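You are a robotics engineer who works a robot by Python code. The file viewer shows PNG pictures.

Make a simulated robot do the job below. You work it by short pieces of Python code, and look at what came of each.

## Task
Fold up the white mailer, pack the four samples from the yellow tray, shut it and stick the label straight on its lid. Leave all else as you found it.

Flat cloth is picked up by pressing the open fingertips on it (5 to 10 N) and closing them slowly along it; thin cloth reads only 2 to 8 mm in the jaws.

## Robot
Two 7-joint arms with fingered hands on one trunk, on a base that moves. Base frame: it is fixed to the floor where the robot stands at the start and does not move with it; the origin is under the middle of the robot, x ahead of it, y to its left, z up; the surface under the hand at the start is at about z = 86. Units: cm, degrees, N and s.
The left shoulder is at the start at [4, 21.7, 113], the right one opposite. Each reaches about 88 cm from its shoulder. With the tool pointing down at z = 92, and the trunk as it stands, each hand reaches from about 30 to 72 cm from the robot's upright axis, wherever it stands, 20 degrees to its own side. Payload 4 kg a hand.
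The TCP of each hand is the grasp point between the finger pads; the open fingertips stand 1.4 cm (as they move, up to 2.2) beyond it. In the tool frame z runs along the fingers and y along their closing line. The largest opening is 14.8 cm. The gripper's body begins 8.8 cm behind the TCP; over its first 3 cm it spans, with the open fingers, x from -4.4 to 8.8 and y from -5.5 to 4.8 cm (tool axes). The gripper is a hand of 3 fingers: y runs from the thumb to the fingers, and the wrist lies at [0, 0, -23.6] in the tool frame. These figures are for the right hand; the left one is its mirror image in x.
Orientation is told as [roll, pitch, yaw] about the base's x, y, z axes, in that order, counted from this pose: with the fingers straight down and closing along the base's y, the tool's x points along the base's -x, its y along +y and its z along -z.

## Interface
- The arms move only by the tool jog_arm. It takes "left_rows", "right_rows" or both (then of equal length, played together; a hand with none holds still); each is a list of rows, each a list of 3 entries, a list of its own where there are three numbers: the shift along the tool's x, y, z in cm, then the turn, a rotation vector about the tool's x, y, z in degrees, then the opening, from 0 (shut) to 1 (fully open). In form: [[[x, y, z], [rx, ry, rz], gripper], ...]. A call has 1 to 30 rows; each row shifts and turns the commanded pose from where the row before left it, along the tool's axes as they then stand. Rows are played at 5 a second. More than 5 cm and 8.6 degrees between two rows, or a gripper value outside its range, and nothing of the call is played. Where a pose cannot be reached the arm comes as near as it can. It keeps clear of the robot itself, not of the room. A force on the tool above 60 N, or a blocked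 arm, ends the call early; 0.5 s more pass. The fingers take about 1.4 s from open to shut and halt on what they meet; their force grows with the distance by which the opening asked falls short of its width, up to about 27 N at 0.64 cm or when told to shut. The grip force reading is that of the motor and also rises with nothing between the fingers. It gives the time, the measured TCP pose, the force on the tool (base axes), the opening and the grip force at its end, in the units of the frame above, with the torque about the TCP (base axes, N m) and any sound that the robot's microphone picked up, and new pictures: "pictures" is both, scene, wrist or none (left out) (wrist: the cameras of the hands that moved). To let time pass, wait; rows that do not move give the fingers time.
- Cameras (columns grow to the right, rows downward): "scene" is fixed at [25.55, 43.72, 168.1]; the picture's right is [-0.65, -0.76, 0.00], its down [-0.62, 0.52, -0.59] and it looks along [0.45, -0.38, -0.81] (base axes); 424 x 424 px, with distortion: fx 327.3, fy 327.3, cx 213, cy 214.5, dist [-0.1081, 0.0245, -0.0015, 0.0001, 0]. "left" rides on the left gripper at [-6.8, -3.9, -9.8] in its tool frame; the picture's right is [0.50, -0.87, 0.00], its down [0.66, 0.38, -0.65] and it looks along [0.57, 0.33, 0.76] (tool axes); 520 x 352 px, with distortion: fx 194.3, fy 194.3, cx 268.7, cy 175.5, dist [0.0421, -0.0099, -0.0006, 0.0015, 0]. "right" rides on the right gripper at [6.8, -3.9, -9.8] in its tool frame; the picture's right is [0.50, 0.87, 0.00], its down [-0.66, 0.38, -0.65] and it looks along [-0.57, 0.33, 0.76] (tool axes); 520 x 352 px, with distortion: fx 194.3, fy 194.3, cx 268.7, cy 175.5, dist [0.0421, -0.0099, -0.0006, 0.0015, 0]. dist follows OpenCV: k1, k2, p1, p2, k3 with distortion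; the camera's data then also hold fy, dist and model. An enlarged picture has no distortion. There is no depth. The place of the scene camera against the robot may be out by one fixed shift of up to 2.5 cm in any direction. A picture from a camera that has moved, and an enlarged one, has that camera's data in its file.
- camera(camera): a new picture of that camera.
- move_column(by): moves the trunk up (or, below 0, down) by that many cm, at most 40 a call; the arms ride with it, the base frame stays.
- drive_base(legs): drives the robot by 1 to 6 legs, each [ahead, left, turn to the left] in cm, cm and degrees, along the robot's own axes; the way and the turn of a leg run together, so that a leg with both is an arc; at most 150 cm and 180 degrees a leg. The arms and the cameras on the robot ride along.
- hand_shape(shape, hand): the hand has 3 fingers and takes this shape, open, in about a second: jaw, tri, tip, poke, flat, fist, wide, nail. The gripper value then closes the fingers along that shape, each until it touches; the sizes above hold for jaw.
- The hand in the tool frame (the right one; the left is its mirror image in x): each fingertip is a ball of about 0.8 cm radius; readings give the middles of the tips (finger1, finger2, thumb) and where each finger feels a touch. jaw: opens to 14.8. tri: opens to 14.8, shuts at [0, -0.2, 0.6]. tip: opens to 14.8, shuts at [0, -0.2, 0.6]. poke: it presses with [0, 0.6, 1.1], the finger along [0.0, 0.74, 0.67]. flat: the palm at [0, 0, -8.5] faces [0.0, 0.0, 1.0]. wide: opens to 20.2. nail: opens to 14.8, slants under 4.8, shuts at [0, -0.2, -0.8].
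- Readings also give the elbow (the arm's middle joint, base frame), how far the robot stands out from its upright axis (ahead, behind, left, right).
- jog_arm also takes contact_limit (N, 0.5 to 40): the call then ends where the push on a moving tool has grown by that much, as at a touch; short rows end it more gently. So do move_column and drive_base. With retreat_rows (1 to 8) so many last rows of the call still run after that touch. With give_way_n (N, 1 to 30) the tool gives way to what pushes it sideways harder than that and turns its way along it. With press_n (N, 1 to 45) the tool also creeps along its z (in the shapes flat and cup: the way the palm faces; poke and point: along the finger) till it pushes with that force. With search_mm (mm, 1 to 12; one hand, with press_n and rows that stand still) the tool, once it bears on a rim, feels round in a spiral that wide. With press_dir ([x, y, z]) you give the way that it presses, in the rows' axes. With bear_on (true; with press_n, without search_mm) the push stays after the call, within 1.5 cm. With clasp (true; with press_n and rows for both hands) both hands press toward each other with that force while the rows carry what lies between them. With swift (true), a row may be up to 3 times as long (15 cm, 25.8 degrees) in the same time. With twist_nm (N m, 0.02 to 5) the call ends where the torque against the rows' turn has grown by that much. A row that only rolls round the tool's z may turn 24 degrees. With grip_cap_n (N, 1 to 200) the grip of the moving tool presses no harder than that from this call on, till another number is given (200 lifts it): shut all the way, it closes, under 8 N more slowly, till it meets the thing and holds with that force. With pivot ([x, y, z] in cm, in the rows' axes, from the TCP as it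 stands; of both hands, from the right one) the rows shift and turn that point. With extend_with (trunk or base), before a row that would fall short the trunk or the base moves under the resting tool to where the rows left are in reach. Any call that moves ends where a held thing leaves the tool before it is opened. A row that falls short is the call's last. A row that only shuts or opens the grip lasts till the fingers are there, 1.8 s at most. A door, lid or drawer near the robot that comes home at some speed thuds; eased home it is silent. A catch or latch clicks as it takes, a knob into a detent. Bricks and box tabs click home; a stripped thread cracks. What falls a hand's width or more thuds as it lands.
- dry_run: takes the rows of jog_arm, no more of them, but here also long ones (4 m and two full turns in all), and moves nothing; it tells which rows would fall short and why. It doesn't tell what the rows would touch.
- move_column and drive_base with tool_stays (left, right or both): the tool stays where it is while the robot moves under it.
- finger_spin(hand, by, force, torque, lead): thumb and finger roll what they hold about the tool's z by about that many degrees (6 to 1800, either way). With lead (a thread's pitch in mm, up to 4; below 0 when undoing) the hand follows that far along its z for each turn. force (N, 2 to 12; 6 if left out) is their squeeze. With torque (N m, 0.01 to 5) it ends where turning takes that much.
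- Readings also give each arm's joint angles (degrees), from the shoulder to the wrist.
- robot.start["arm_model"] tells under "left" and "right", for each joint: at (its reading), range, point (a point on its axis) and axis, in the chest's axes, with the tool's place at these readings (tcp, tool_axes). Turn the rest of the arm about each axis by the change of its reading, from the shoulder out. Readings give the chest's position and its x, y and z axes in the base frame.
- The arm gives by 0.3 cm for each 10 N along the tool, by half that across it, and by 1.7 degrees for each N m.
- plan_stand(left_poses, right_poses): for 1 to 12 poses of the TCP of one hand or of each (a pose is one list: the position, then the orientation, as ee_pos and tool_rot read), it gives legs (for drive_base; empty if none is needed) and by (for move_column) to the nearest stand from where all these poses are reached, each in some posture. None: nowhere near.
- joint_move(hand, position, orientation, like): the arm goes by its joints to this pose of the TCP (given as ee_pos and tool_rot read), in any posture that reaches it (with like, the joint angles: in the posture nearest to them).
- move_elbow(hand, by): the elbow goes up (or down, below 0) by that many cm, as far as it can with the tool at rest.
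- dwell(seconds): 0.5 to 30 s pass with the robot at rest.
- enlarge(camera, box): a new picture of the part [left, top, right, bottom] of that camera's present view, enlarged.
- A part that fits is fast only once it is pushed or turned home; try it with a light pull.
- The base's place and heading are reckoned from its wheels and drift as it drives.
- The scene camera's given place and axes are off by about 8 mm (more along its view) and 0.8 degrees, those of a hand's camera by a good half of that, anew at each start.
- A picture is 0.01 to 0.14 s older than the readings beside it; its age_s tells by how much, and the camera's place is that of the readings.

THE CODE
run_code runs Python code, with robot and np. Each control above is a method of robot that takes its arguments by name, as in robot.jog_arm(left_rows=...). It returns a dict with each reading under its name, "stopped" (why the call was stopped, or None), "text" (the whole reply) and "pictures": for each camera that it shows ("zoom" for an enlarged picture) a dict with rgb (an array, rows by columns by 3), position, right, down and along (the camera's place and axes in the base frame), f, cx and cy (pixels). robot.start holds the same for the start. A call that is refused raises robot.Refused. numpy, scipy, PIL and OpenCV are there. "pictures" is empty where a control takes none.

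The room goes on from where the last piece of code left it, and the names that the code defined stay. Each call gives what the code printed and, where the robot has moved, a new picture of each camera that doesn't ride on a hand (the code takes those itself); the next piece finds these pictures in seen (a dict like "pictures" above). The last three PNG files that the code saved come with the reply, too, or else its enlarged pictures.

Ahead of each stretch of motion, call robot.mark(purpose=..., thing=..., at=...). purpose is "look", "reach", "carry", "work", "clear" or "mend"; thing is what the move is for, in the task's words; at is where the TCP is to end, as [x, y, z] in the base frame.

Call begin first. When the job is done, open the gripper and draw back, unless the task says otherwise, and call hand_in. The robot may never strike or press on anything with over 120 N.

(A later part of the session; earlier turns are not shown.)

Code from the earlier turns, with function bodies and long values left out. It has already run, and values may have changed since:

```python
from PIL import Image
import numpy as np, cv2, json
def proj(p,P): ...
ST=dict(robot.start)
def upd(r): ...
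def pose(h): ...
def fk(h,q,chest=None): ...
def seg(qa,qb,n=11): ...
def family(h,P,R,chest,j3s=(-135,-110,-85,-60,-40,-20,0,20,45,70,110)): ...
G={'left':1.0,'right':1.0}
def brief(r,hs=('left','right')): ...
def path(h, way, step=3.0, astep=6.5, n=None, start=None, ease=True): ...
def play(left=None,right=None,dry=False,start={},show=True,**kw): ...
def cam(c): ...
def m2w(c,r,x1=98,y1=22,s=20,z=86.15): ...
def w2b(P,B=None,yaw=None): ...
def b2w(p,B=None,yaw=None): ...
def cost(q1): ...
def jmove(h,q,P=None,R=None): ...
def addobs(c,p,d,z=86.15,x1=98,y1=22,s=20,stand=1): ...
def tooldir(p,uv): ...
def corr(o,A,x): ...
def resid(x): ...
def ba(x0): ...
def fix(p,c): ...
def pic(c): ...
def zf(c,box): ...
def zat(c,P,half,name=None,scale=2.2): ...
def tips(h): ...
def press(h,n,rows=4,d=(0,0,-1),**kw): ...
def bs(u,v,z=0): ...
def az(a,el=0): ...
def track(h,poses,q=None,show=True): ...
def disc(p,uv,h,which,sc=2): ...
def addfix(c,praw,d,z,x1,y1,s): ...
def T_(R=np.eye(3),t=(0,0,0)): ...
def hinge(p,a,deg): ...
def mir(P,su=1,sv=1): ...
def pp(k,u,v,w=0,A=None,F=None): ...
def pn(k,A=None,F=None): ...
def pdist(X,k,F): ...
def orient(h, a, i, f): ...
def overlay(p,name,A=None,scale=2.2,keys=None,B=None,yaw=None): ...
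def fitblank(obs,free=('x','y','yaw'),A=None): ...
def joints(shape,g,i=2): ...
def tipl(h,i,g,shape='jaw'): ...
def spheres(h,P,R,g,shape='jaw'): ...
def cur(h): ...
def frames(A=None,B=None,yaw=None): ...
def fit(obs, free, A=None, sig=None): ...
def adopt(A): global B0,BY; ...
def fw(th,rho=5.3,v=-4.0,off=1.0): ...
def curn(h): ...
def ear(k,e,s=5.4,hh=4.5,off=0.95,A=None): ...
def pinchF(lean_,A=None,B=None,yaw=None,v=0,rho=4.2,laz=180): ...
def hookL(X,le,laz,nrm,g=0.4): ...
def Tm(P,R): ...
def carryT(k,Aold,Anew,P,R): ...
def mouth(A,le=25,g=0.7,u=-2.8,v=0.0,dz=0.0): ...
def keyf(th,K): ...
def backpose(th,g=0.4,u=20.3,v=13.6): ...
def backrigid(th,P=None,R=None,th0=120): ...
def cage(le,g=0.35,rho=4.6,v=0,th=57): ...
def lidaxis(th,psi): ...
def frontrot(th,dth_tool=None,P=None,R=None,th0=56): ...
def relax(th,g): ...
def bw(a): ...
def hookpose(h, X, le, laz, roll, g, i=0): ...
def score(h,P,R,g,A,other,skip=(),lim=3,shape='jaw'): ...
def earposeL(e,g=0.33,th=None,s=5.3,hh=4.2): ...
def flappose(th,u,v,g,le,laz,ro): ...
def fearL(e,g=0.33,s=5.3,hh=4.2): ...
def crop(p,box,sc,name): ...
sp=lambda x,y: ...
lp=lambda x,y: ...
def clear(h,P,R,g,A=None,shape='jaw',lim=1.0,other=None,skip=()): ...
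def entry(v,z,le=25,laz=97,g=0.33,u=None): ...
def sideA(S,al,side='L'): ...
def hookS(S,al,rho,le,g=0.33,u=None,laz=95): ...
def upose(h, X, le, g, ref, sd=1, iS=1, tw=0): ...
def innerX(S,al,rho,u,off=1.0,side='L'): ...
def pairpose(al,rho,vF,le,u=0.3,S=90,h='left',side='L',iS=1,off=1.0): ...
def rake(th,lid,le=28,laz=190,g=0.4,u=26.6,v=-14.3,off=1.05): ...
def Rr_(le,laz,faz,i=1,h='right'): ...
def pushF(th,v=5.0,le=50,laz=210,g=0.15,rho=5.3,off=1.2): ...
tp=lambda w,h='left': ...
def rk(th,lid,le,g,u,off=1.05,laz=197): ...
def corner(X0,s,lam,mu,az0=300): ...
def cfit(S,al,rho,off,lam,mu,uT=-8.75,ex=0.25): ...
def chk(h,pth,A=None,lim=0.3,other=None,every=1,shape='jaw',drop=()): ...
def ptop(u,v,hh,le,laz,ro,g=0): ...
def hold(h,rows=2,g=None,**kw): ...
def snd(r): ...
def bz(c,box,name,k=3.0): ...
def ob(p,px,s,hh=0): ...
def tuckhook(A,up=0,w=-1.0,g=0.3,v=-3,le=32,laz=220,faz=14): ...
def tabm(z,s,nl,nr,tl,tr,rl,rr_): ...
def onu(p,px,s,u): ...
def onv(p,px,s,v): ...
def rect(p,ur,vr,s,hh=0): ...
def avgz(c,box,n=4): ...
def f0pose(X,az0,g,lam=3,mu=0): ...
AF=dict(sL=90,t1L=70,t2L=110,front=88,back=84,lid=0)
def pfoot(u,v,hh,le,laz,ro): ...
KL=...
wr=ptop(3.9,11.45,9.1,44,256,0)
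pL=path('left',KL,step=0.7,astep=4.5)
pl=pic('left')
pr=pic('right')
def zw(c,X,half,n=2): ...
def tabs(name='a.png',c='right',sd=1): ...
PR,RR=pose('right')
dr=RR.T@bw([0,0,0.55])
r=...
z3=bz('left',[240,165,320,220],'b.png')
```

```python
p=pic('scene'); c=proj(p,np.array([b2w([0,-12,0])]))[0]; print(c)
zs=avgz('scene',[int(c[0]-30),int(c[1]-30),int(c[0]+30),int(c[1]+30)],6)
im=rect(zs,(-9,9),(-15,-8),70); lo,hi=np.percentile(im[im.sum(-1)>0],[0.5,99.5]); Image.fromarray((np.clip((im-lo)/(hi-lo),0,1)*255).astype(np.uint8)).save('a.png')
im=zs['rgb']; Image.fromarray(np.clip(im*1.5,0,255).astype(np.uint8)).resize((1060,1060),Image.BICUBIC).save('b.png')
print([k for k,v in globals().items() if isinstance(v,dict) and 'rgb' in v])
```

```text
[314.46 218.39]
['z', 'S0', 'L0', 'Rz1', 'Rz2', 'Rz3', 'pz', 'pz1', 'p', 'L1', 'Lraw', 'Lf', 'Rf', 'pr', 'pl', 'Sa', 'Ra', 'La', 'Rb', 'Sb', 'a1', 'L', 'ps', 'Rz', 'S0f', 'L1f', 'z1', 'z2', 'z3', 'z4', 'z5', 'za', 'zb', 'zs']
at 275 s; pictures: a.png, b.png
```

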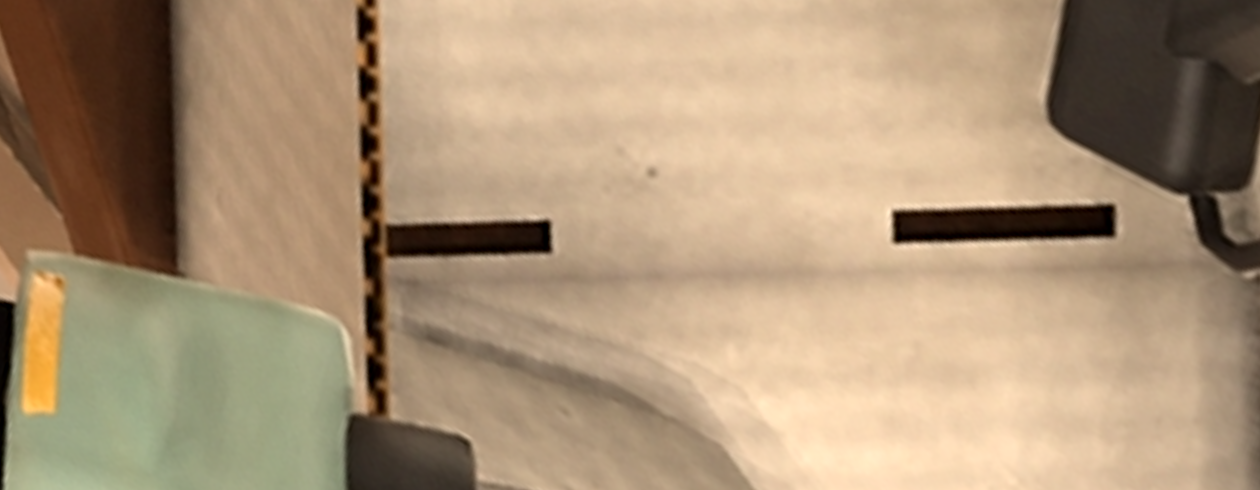

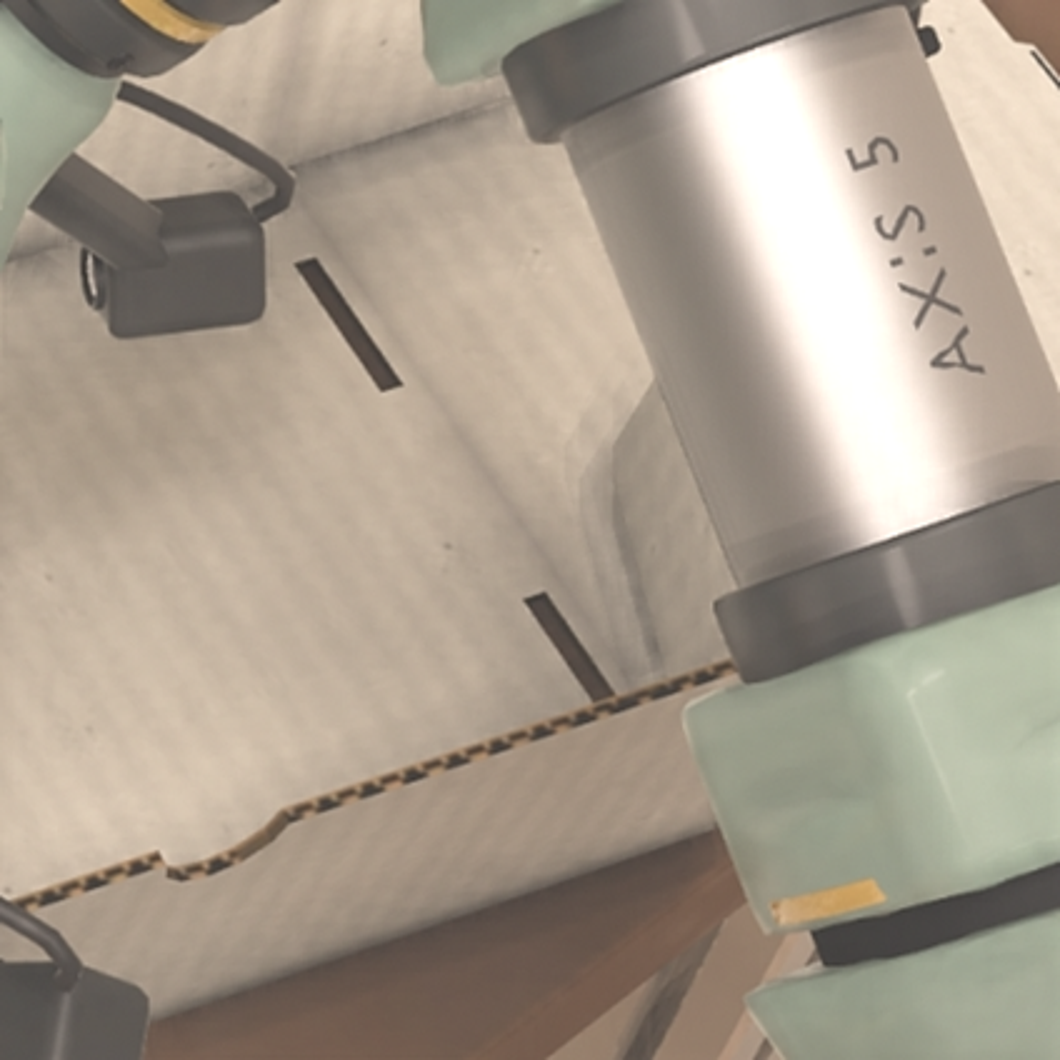

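```python
print('cam',w2b(z3['position']).round(2))
for n,px,u in (('stripOutTop',(490,586),-7.2),('stripInTop',(335,573),-7.2),('stripInUnder',(322,517),-7.2),('stripOutUnder',(467,528),-7.2),('innerFaceIn',(301,535),-7.2),('innerFaceOut',(360,515),-7.2),('innerLowIn',(308,240),-7.15),('innerLowOut',(364,262),-7.15),
  ('outerTopOut',(610,505),-7.62),('outerTopIn',(545,480),-7.62),('outerLowOut',(605,368),-7.62),('outerLowIn',(540,392),-7.62)): print(n,onu(z3,px,2,u))
for n,px in (('frontOutTop',(622,310)),('frontInTop',(578,359)),('frontOutTop0',(85,0)),('frontInTop0',(0,93)),('earIn_a',(513,335)),('earIn_b',(365,482)),('earOut_a',(545,390)),('earOut_b',(440,518)),('fillerX',(638,332))): print(n,ob(z3,px,2,6.9),ob(z3,px,2,6.75))
z4=zf('left',[258,186,294,212]); im=z4['rgb'].astype(float); im=(255*np.clip(im/np.percentile(im,99.5),0,1)**0.5).astype(np.uint8); Image.fromarray(im).resize((1300,int(1300*im.shape[0]/im.shape[1])),Image.BICUBIC).save('a.png')
pl=pic('left'); overlay(pl,'b.png',A=AF)
```

```text
cam [-11.94   7.77  11.9 ]
stripOutTop [-7.2  11.23  7.47]
stripInTop [-7.2  10.7   7.67]
stripInUnder [-7.2  10.65  7.5 ]
stripOutUnder [-7.2  11.15  7.3 ]
innerFaceIn [-7.2  10.58  7.59]
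innerFaceOut [-7.2  10.77  7.43]
innerLowIn [-7.15 10.56  6.41]
innerLowOut [-7.15 10.77  6.39]
outerTopOut [-7.62 11.34  7.39]
outerTopIn [-7.62 11.11  7.41]
outerLowOut [-7.62 11.35  6.86]
outerLowIn [-7.62 11.1   7.09]
frontOutTop [-7.88 11.21  6.9 ] [-7.76 11.31  6.75]
frontInTop [-7.63 11.23  6.9 ] [-7.5  11.34  6.75]
frontOutTop0 [-7.97  9.36  6.9 ] [-7.85  9.4   6.75]
frontInTop0 [-7.55  9.33  6.9 ] [-7.42  9.38  6.75]
earIn_a [-7.6  11.02  6.9 ] [-7.47 11.12  6.75]
earIn_b [-6.78 11.05  6.9 ] [-6.63 11.15  6.75]
earOut_a [-7.47 11.24  6.9 ] [-7.33 11.34  6.75]
earOut_b [-6.78 11.34  6.9 ] [-6.63 11.45  6.75]
fillerX [-7.83 11.3   6.9 ] [-7.71 11.41  6.75]
at 275 s; pictures: a.png, b.png
```

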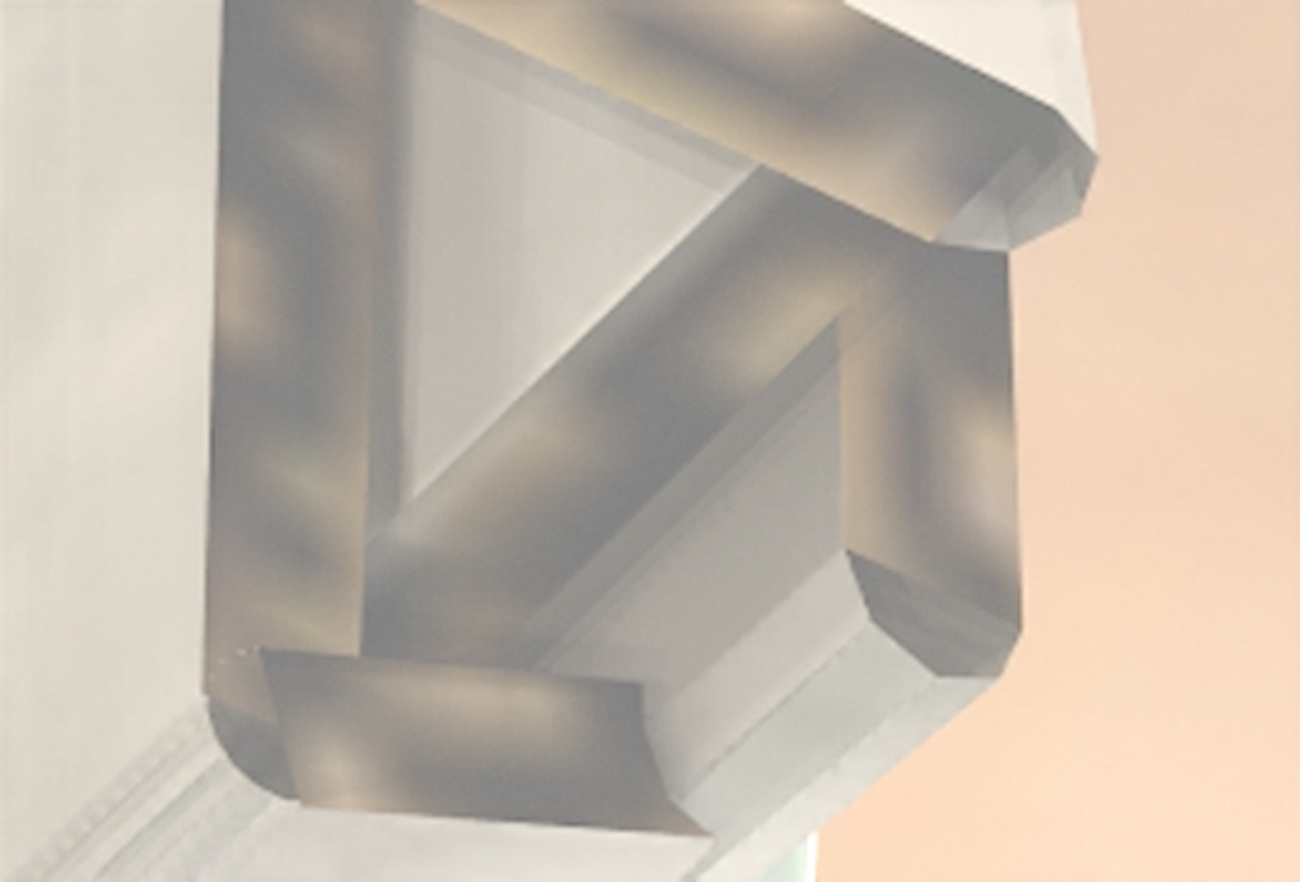

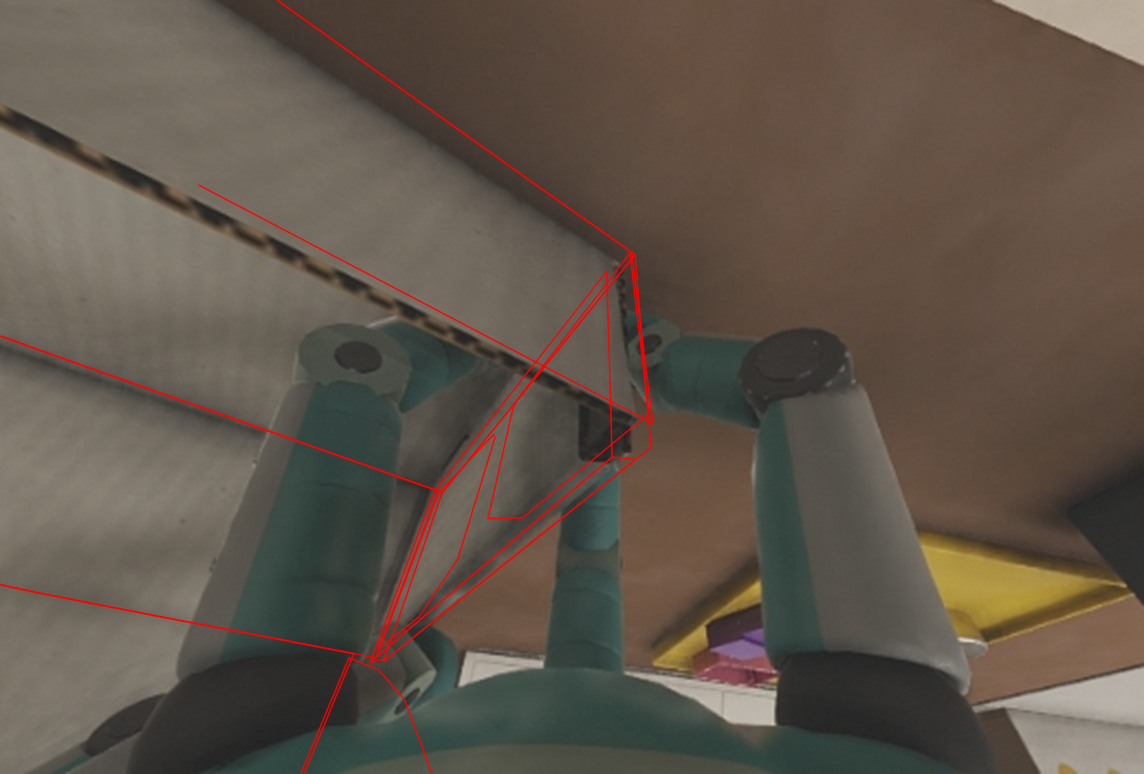

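```python
wr=ptop(4.0,11.3,8.85,48,260,0); print(tp(wr,'right'),clear('right',*wr,A=dict(back=85),lim=0.8,other=curn('left')))
rr=play(right=path('right',[wr,ptop(4.0,11.3,7.0,48,260,0)],step=1,astep=3),dry=True)
if 'every row' in rr['text']:
    robot.mark(purpose='work',thing='white mailer: press the left inner wall down, tabs into slots',at=wr[0].round(1).tolist())
    r=play(right=path('right',[wr],step=1,astep=3),show=False)
    r=press('right',35,rows=8); print(snd(r),w2b(pose('right')[0]),ST['right_fingertips'])
    tabs(); z3=bz('left',[240,165,320,220],'b.png'); z4=bz('left',[140,240,260,340],'c.png')
```

```text
[[3.3, 11.2, 8.6], [4.1, 11.8, 9.4], [4.6, 10.9, 8.6]] {'f2-lid': 0.5, 'f0-sL': 0.8, 'tip0-sL': 0.5, 'tip2-sL': 0.6, 'f0-tL': 0.2, 'tip0-tL': 0.0, 'f2-tL': 0.5, 'tip2-tL': 0.1, 'f0-iL': 0.1, 'tip0-iL': 0.2, 'f2-iL': 0.4, 'tip2-iL': 0.1, 'f0-hand': 0.5}
every row is in reach
right fingertips at the last pose, as now bent (base frame): [[60.4, 2.8, 93.3], [61.2, 3.0, 93.8], [61.1, 2.1, 93.3]]
t 278.2 stopped: None
  right [60.93, 2.07, 94.46] [29.1, -41.6, 18.1] F [2.3, -2.6, 33.0] gap 0.0 grip 27.6 q [34.7, -14.5, 21.2, 82.0, 162.8, 121.1, 6.7] elbow [26.27, -2.77, 103.26]
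  > left_mean force: [1.75, 0.01, 0.15]
  > left_touch: [[-0.83, 0.38, 0.21], -, [-0.12, -0.56, -0.01]]
  > right_mean force: [0.87, -1.56, 19.03]
  > right_touch: [-, -, [0.14, 0.17, 0.58]]
  > right joints allow a turn about the tool's z of: [0.0, -180.0]
  > stops so far: 3
[] [ 4.22 10.82  8.28] [[0.29, 0.9, 0.52], [-0.63, 0.64, 0.61], [-0.05, 0.01, 0.04]]
[ 1.62 -2.2   8.59]
at 278 s; pictures: scene, a.png, b.png, c.png
```

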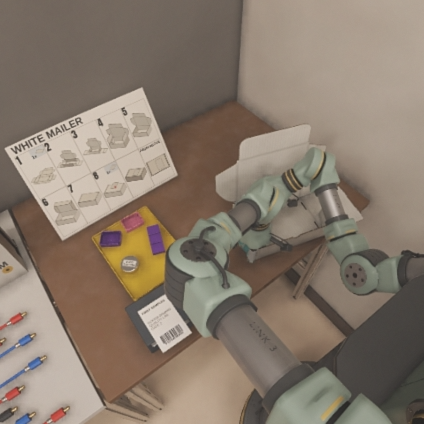

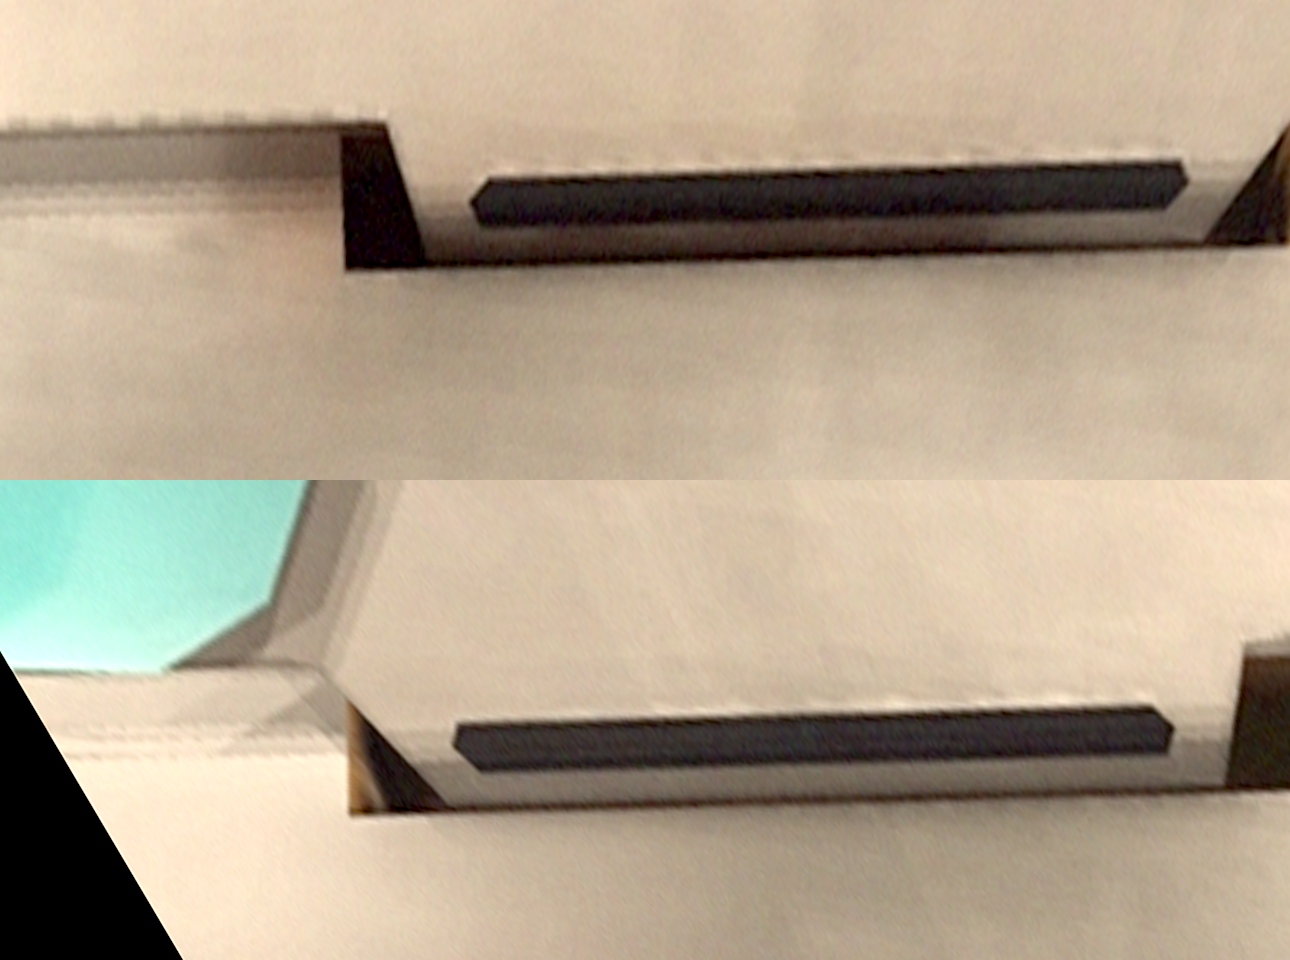

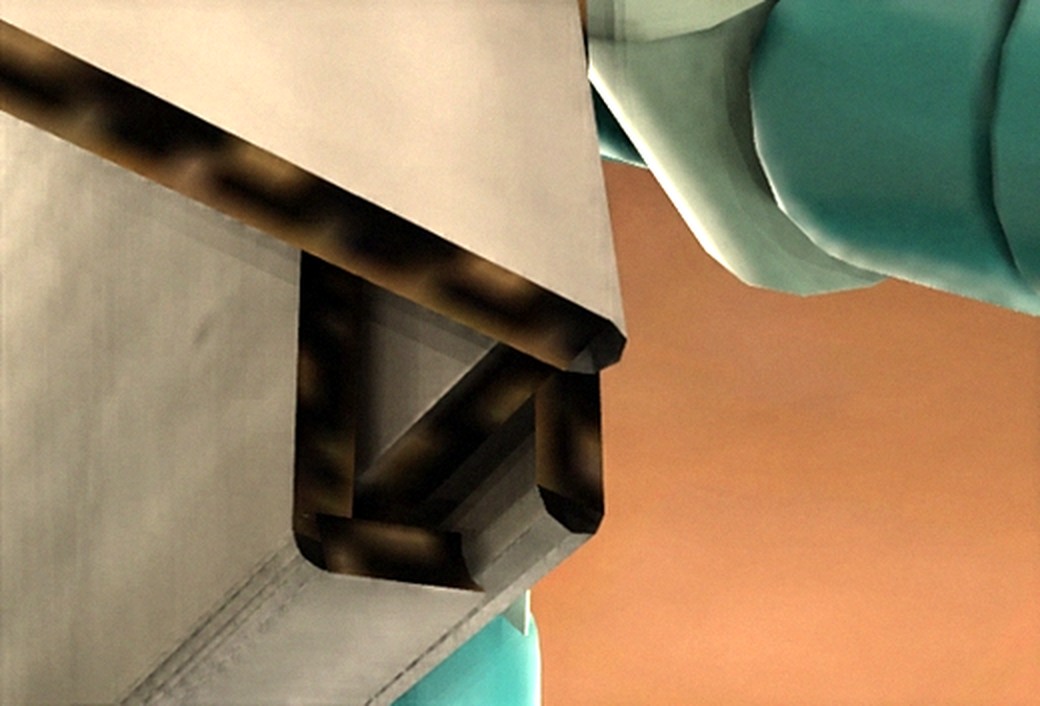

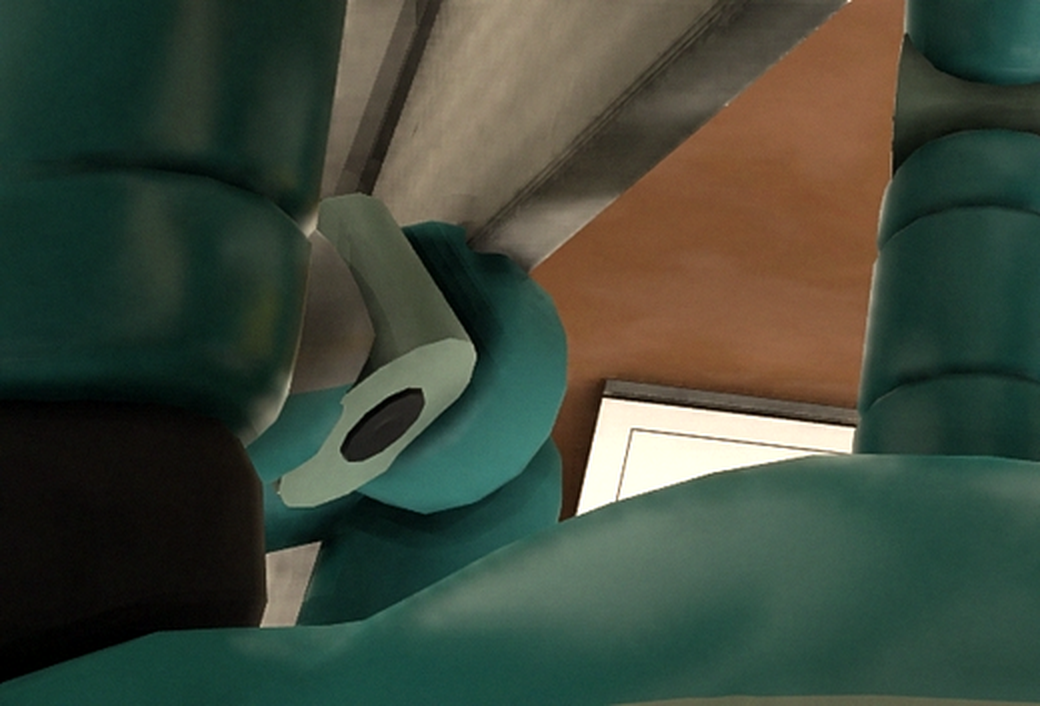

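```python
def ft(h):
    P,R=pose(h); return w2b(np.array([P+R@np.array(t) for t in ST[h+'_fingertips']])).round(2)
print(ft('right'), ST['right_torque'], ST['right_ft_force'])
P,R=pose('right'); print('touch',w2b(P+R@[0.14,0.17,0.58]).round(2))
for ro in(0,25,45,60,-25):
  for le,laz in((46,260),):
    w=ptop(3.8,10.9,8.6,le,laz,ro); c=clear('right',*w,A=dict(back=85,lid=-2),other=curn('left'),lim=0.7); print(ro,tp(w,'right'),{k:v for k,v in c.items() if k[-2:] not in('sL','eL')})
pr=pic('right'); overlay(pr,'a.png',A=AF); z=bz('right',[225,130,325,198],'b.png')
```

```text
[[ 3.4  11.5   8.08]
 [ 4.15 11.88  8.53]
 [ 4.24 10.88  8.29]] [0.09, 0.0, 0.01] [2.3, -2.6, 33.0]
touch [ 4.08 11.27  7.87]
0 [[3.1, 10.7, 8.3], [3.9, 11.4, 9.2], [4.4, 10.5, 8.3]] {'f2-lid': 0.7, 'f0-tL': 0.3, 'tip0-tL': -0.1, 'tip1-tL': 0.7, 'tip2-tL': 0.1, 'f0-iL': 0.1, 'tip0-iL': -0.1, 'f2-iL': 0.5, 'tip2-iL': -0.0}
25 [[3.0, 11.0, 8.5], [4.2, 11.3, 9.1], [4.2, 10.4, 8.1]] {'f0-tL': 0.4, 'tip0-tL': 0.0, 'tip1-tL': 0.6, 'tip2-tL': 0.1, 'f0-iL': 0.4, 'tip0-iL': 0.1, 'f2-iL': 0.6, 'tip2-iL': -0.1, 'f0-hand': -0.9}
45 [[3.1, 11.2, 8.7], [4.4, 11.2, 9.0], [3.9, 10.3, 8.0]] {'tip0-tL': 0.2, 'tip1-tL': 0.5, 'tip2-tL': 0.1, 'tip0-iL': 0.4, 'tip1-iL': 0.6, 'f2-iL': 0.7, 'tip2-iL': -0.1, 'f0-hand': -2.0}
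60 [[3.2, 11.3, 8.9], [4.5, 11.1, 8.9], [3.7, 10.4, 8.0]] {'f1-lid': 0.5, 'tip0-tL': 0.3, 'tip1-tL': 0.4, 'tip2-tL': 0.0, 'tip0-iL': 0.5, 'tip1-iL': 0.5, 'f2-iL': 0.6, 'tip2-iL': -0.2, 'f0-hand': -1.3}
-25 [[3.3, 10.5, 8.1], [3.6, 11.5, 9.1], [4.6, 10.7, 8.5]] {'f2-lid': -0.0, 'f0-tL': 0.6, 'tip0-tL': -0.1, 'tip1-tL': 0.6, 'tip2-tL': 0.1, 'f0-iL': 0.3, 'tip0-iL': -0.2, 'f2-iL': 0.6, 'tip2-iL': 0.1}
at 278 s; pictures: a.png, b.png
```

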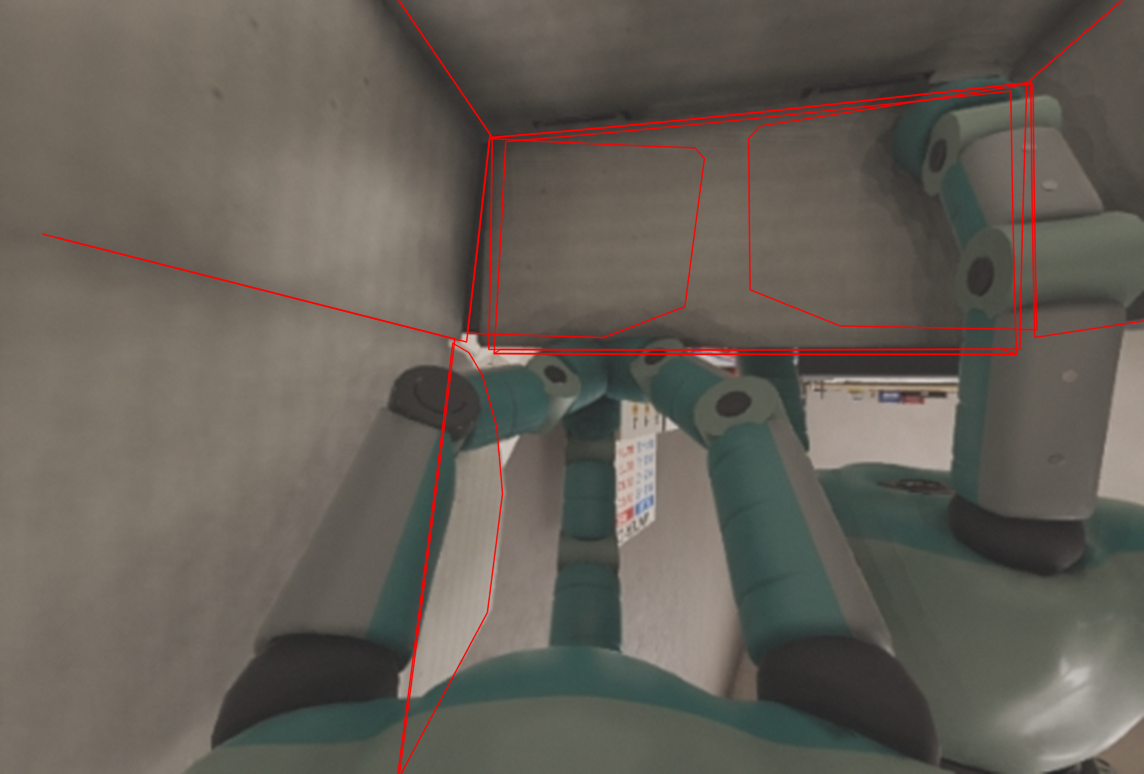

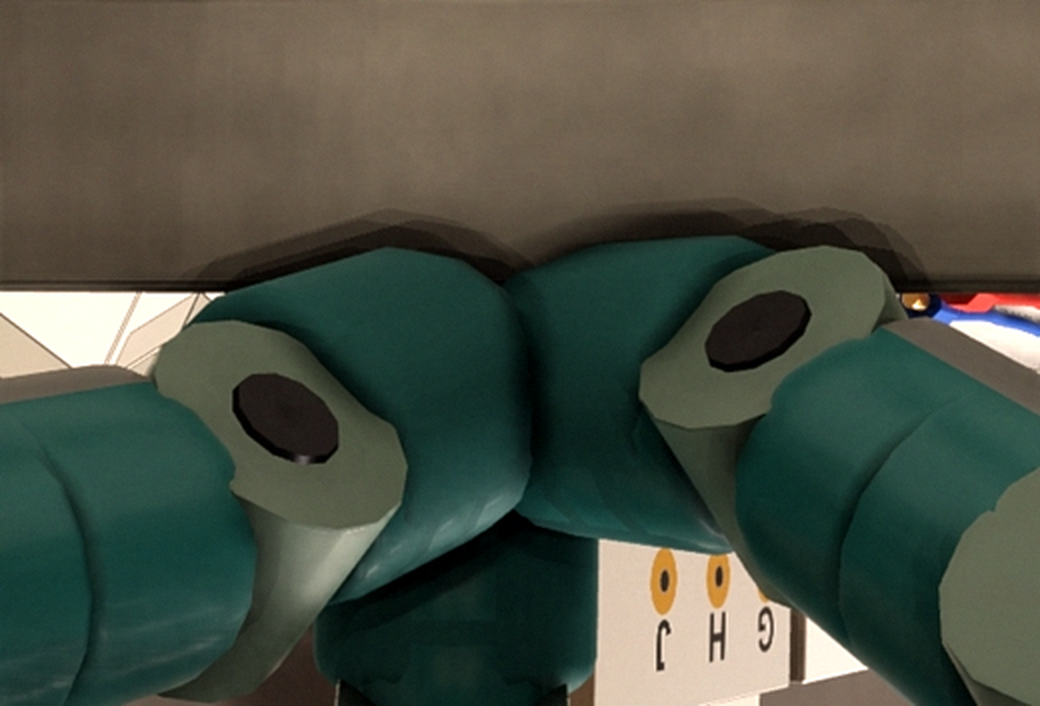

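```python
r=press('right',45,rows=7,bear_on=True); print(snd(r),ft('right'),ST['right_torque'])
tabs(); z3=bz('left',[240,165,320,220],'b.png')
```

```text
t 279.8 stopped: None
  right [61.2, 2.0, 94.38] [29.4, -42.0, 18.0] F [2.0, -4.4, 44.5] gap 0.0 grip 26.9 q [34.9, -14.6, 21.9, 81.1, 163.3, 120.1, 6.4] elbow [26.16, -2.9, 103.15]
  > left_mean force: [3.36, 0.47, 0.08]
  > left_touch: [[-0.87, 0.36, 0.3], -, [-0.05, -0.54, 0.07]]
  > right_mean force: [2.5, -4.0, 42.04]
  > right_still pressing with: 45
  > right_touch: [-, -, [0.21, 0.18, 0.62]]
  > right joints allow a turn about the tool's z of: [0.0, -180.0]
  > stops so far: 3
[] [[ 3.56 11.67  8.12]
 [ 4.53 11.93  8.55]
 [ 4.27 11.    8.28]] [0.17, 0.05, 0.0]
[ 1.86 -2.15  8.42]
at 280 s; pictures: scene, a.png, b.png
```

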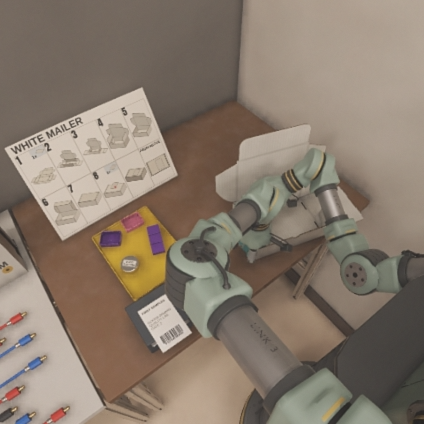

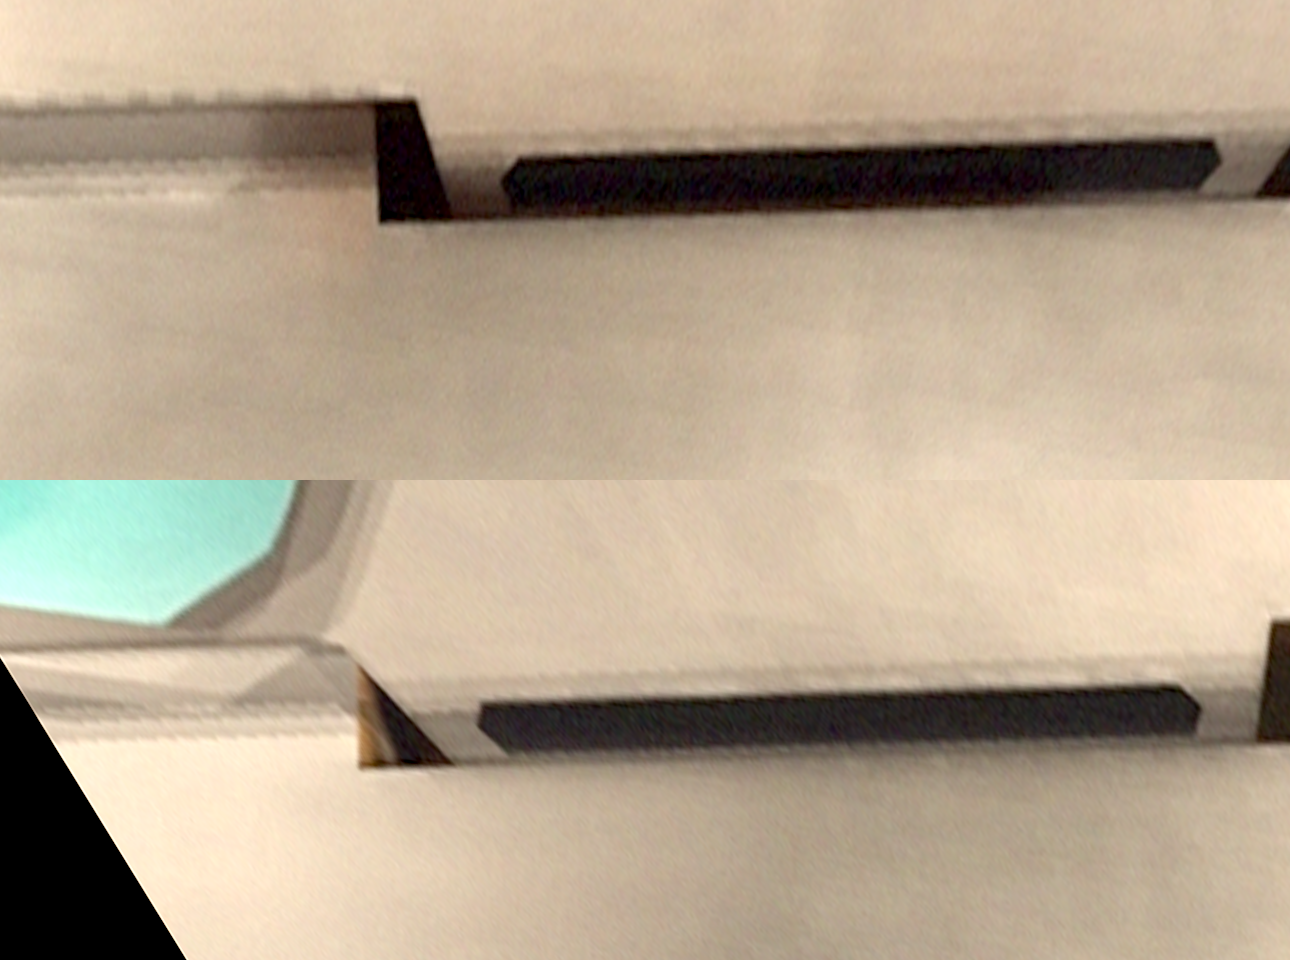

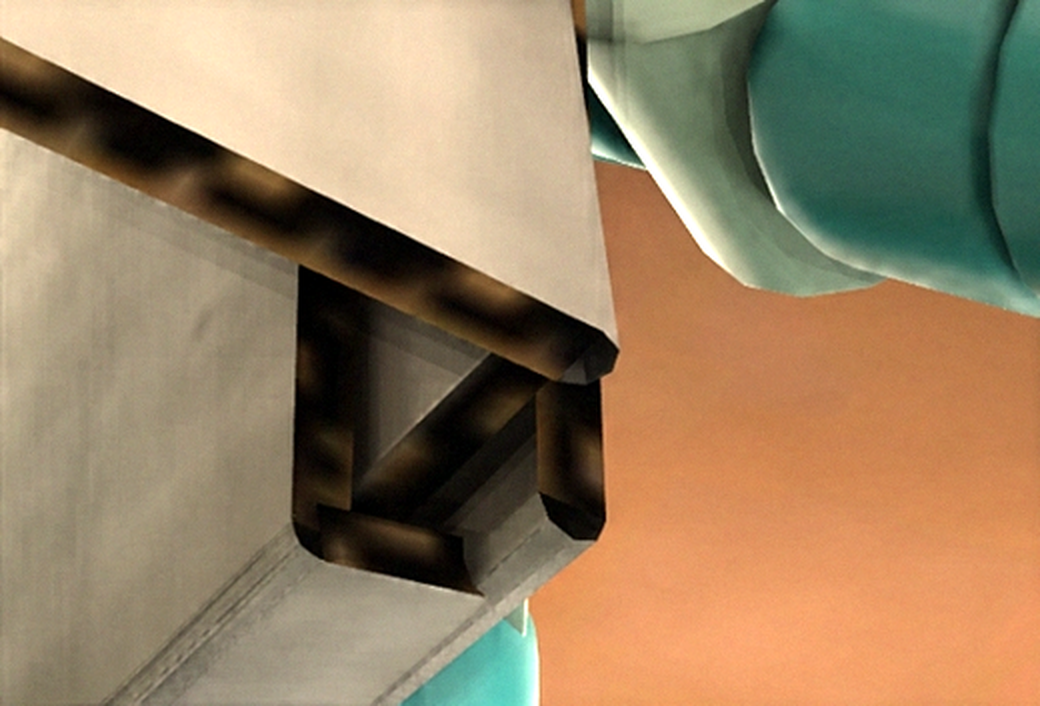

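```python
PR,RR=pose('right'); dr=RR.T@bw([0,-0.04,-0.16])
r=upd(robot.jog_arm(right_rows=[[dr.round(3).tolist(),[0,0,0],0]]*4+[[[0,0,0],[0,0,0],0]]*3,contact_limit=12)); brief(r,['right']); print(snd(r),ft('right'),ST['right_torque'])
tabs(); z3=bz('left',[240,165,320,220],'b.png')
```

```text
t 281.4 stopped: None
  right [61.19, 1.95, 94.15] [29.5, -42.3, 18.0] F [6.4, -1.9, 52.0] gap 0.0 grip 27.0 q [34.9, -14.6, 22.3, 80.8, 163.7, 119.7, 6.1] elbow [26.16, -2.9, 103.15]
  > left_mean force: [3.22, 0.05, 0.02]
  > left_touch: [[-0.91, 0.49, 0.3], -, [-0.08, -0.62, -0.03]]
  > right_mean force: [6.14, -2.97, 51.54]
  > right_touch: [-, -, [0.17, 0.16, 0.62]]
  > right joints allow a turn about the tool's z of: [0.0, -180.0]
  > heard: click, click
  > stops so far: 3
['heard: click, click'] [[ 3.57 11.62  7.89]
 [ 4.51 11.94  8.24]
 [ 4.25 10.92  7.99]] [0.21, 0.03, -0.03]
[ 1.88 -2.31  8.21]
at 281 s; pictures: scene, a.png, b.png
```

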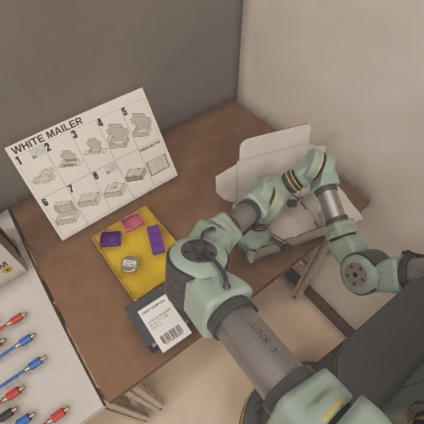

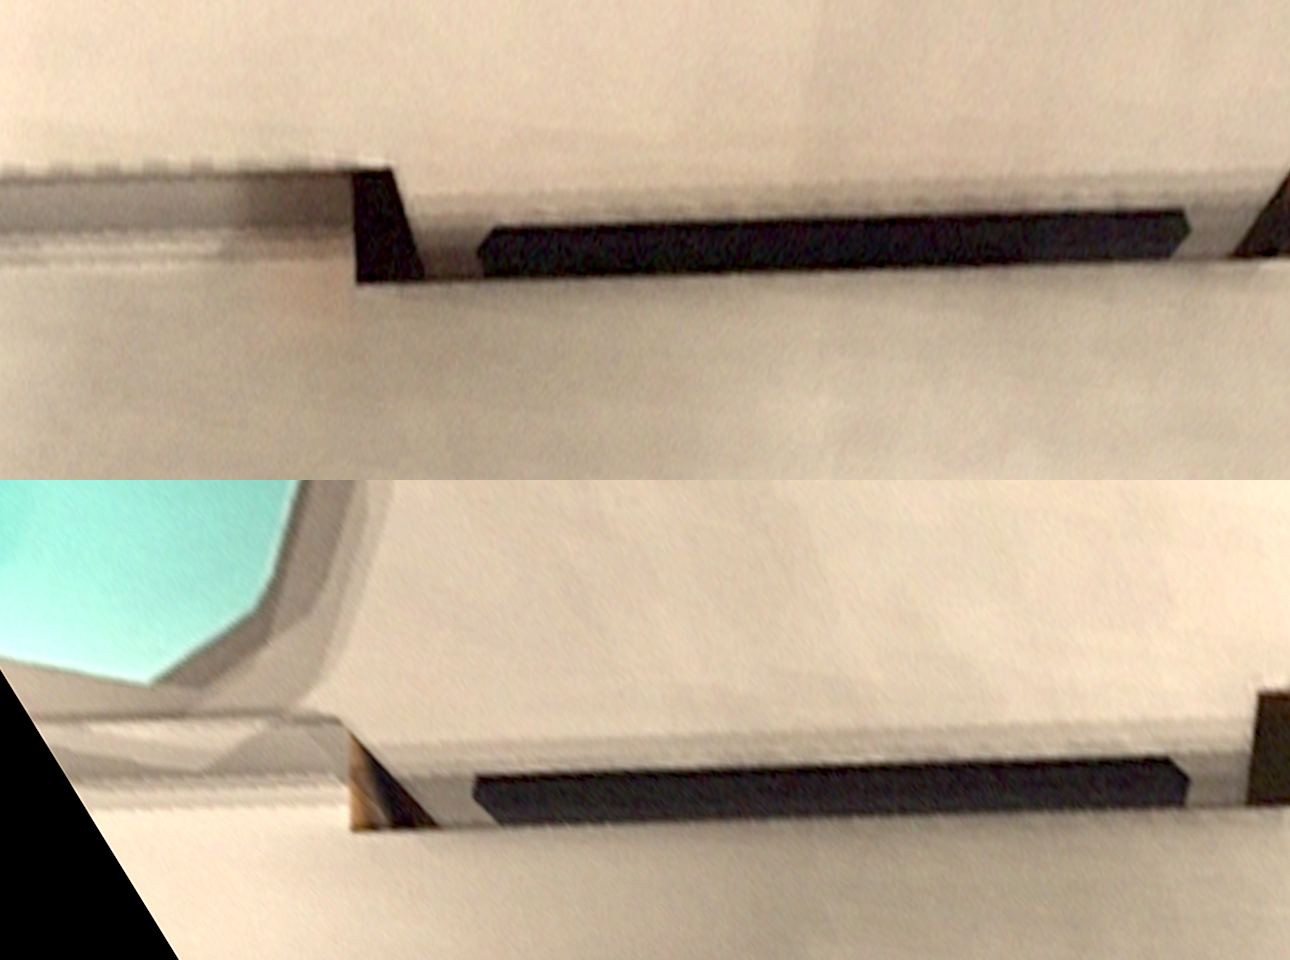

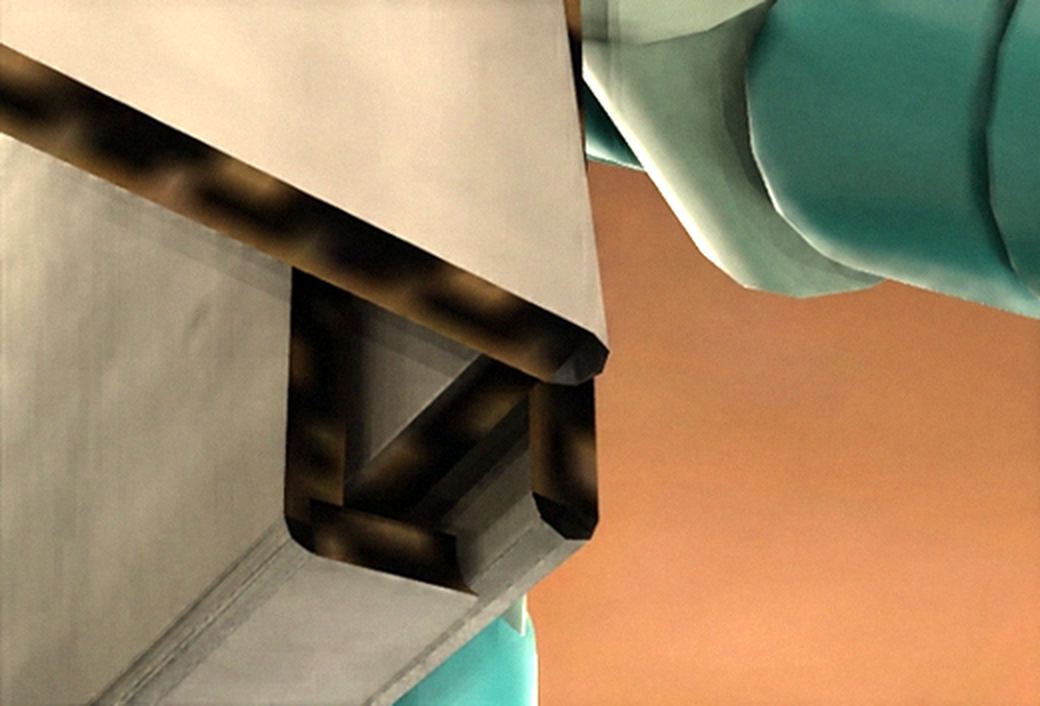

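```python
robot.mark(purpose='work',thing='white mailer: check that the left tabs hold',at=(pose('right')[0]+[0,0,1.5]).round(1).tolist())
r=upd(robot.jog_arm(left_rows=[[[0,0,0],[0,0,0],g] for g in(0.15,0.18,0.2,0.2)])); G['left']=0.2; brief(r); print(snd(r),ft('right'))
z3=bz('left',[240,165,320,220],'b.png')
PR,RR=pose('right'); dr=RR.T@bw([-0.05,-0.15,0.9])
r=upd(robot.jog_arm(right_rows=[[dr.round(3).tolist(),[0,0,0],0]]*4+[[[0,0,0],[0,0,0],0]])); brief(r); print(snd(r),ft('right'))
tabs(); z3=bz('left',[240,165,320,220],'c.png')
```

```text
t 283.5 stopped: None
  left [52.85, 6.15, 88.53] [3.0, 1.4, -136.1] F [-0.4, 0.4, 0.7] gap 2.97 grip 0.0 q [77.8, 4.9, -107.1, 73.2, -122.6, 79.7, -170.7] elbow [42.84, 31.43, 122.41]
  right [61.18, 1.94, 94.12] [29.5, -42.2, 17.9] F [7.2, -3.6, 50.9] gap 0.0 grip 26.8 q [35.0, -14.6, 22.4, 80.5, 163.8, 119.5, 6.0] elbow [26.41, -2.51, 103.47]
  > left_mean force: [0.99, 0.01, -0.35]
  > right_mean force: [6.8, -2.96, 51.2]
  > right_touch: [-, -, [0.08, 0.16, 0.56]]
  > left joints allow a turn about the tool's z of: [0.0, -360.0]
  > stops so far: 3
[] [[ 3.64 11.66  8.  ]
 [ 4.5  11.92  8.2 ]
 [ 4.25 10.91  7.96]]
t 284.9 stopped: None
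  left [52.94, 6.04, 88.4] [2.9, 1.3, -136.1] F [-0.6, -0.4, 0.9] gap 2.96 grip 0.0 q [78.1, 5.1, -107.2, 74.2, -123.0, 79.8, -169.9] elbow [42.65, 31.23, 122.34]
  right [60.4, 1.55, 95.04] [29.0, -40.1, 18.2] F [-0.6, -0.3, 0.2] gap 0.0 grip 27.3 q [34.1, -13.8, 19.7, 84.9, 160.7, 125.1, 7.0] elbow [26.03, -3.06, 102.76]
  > right joints allow a turn about the tool's z of: [10.0, -180.0]
  > stops so far: 3
[] [[ 3.13 10.86  8.71]
 [ 4.07 11.11  9.03]
 [ 4.01 10.31  8.77]]
[ 1.32 -2.82  9.43]
at 285 s; pictures: scene, b.png, a.png, c.png
```

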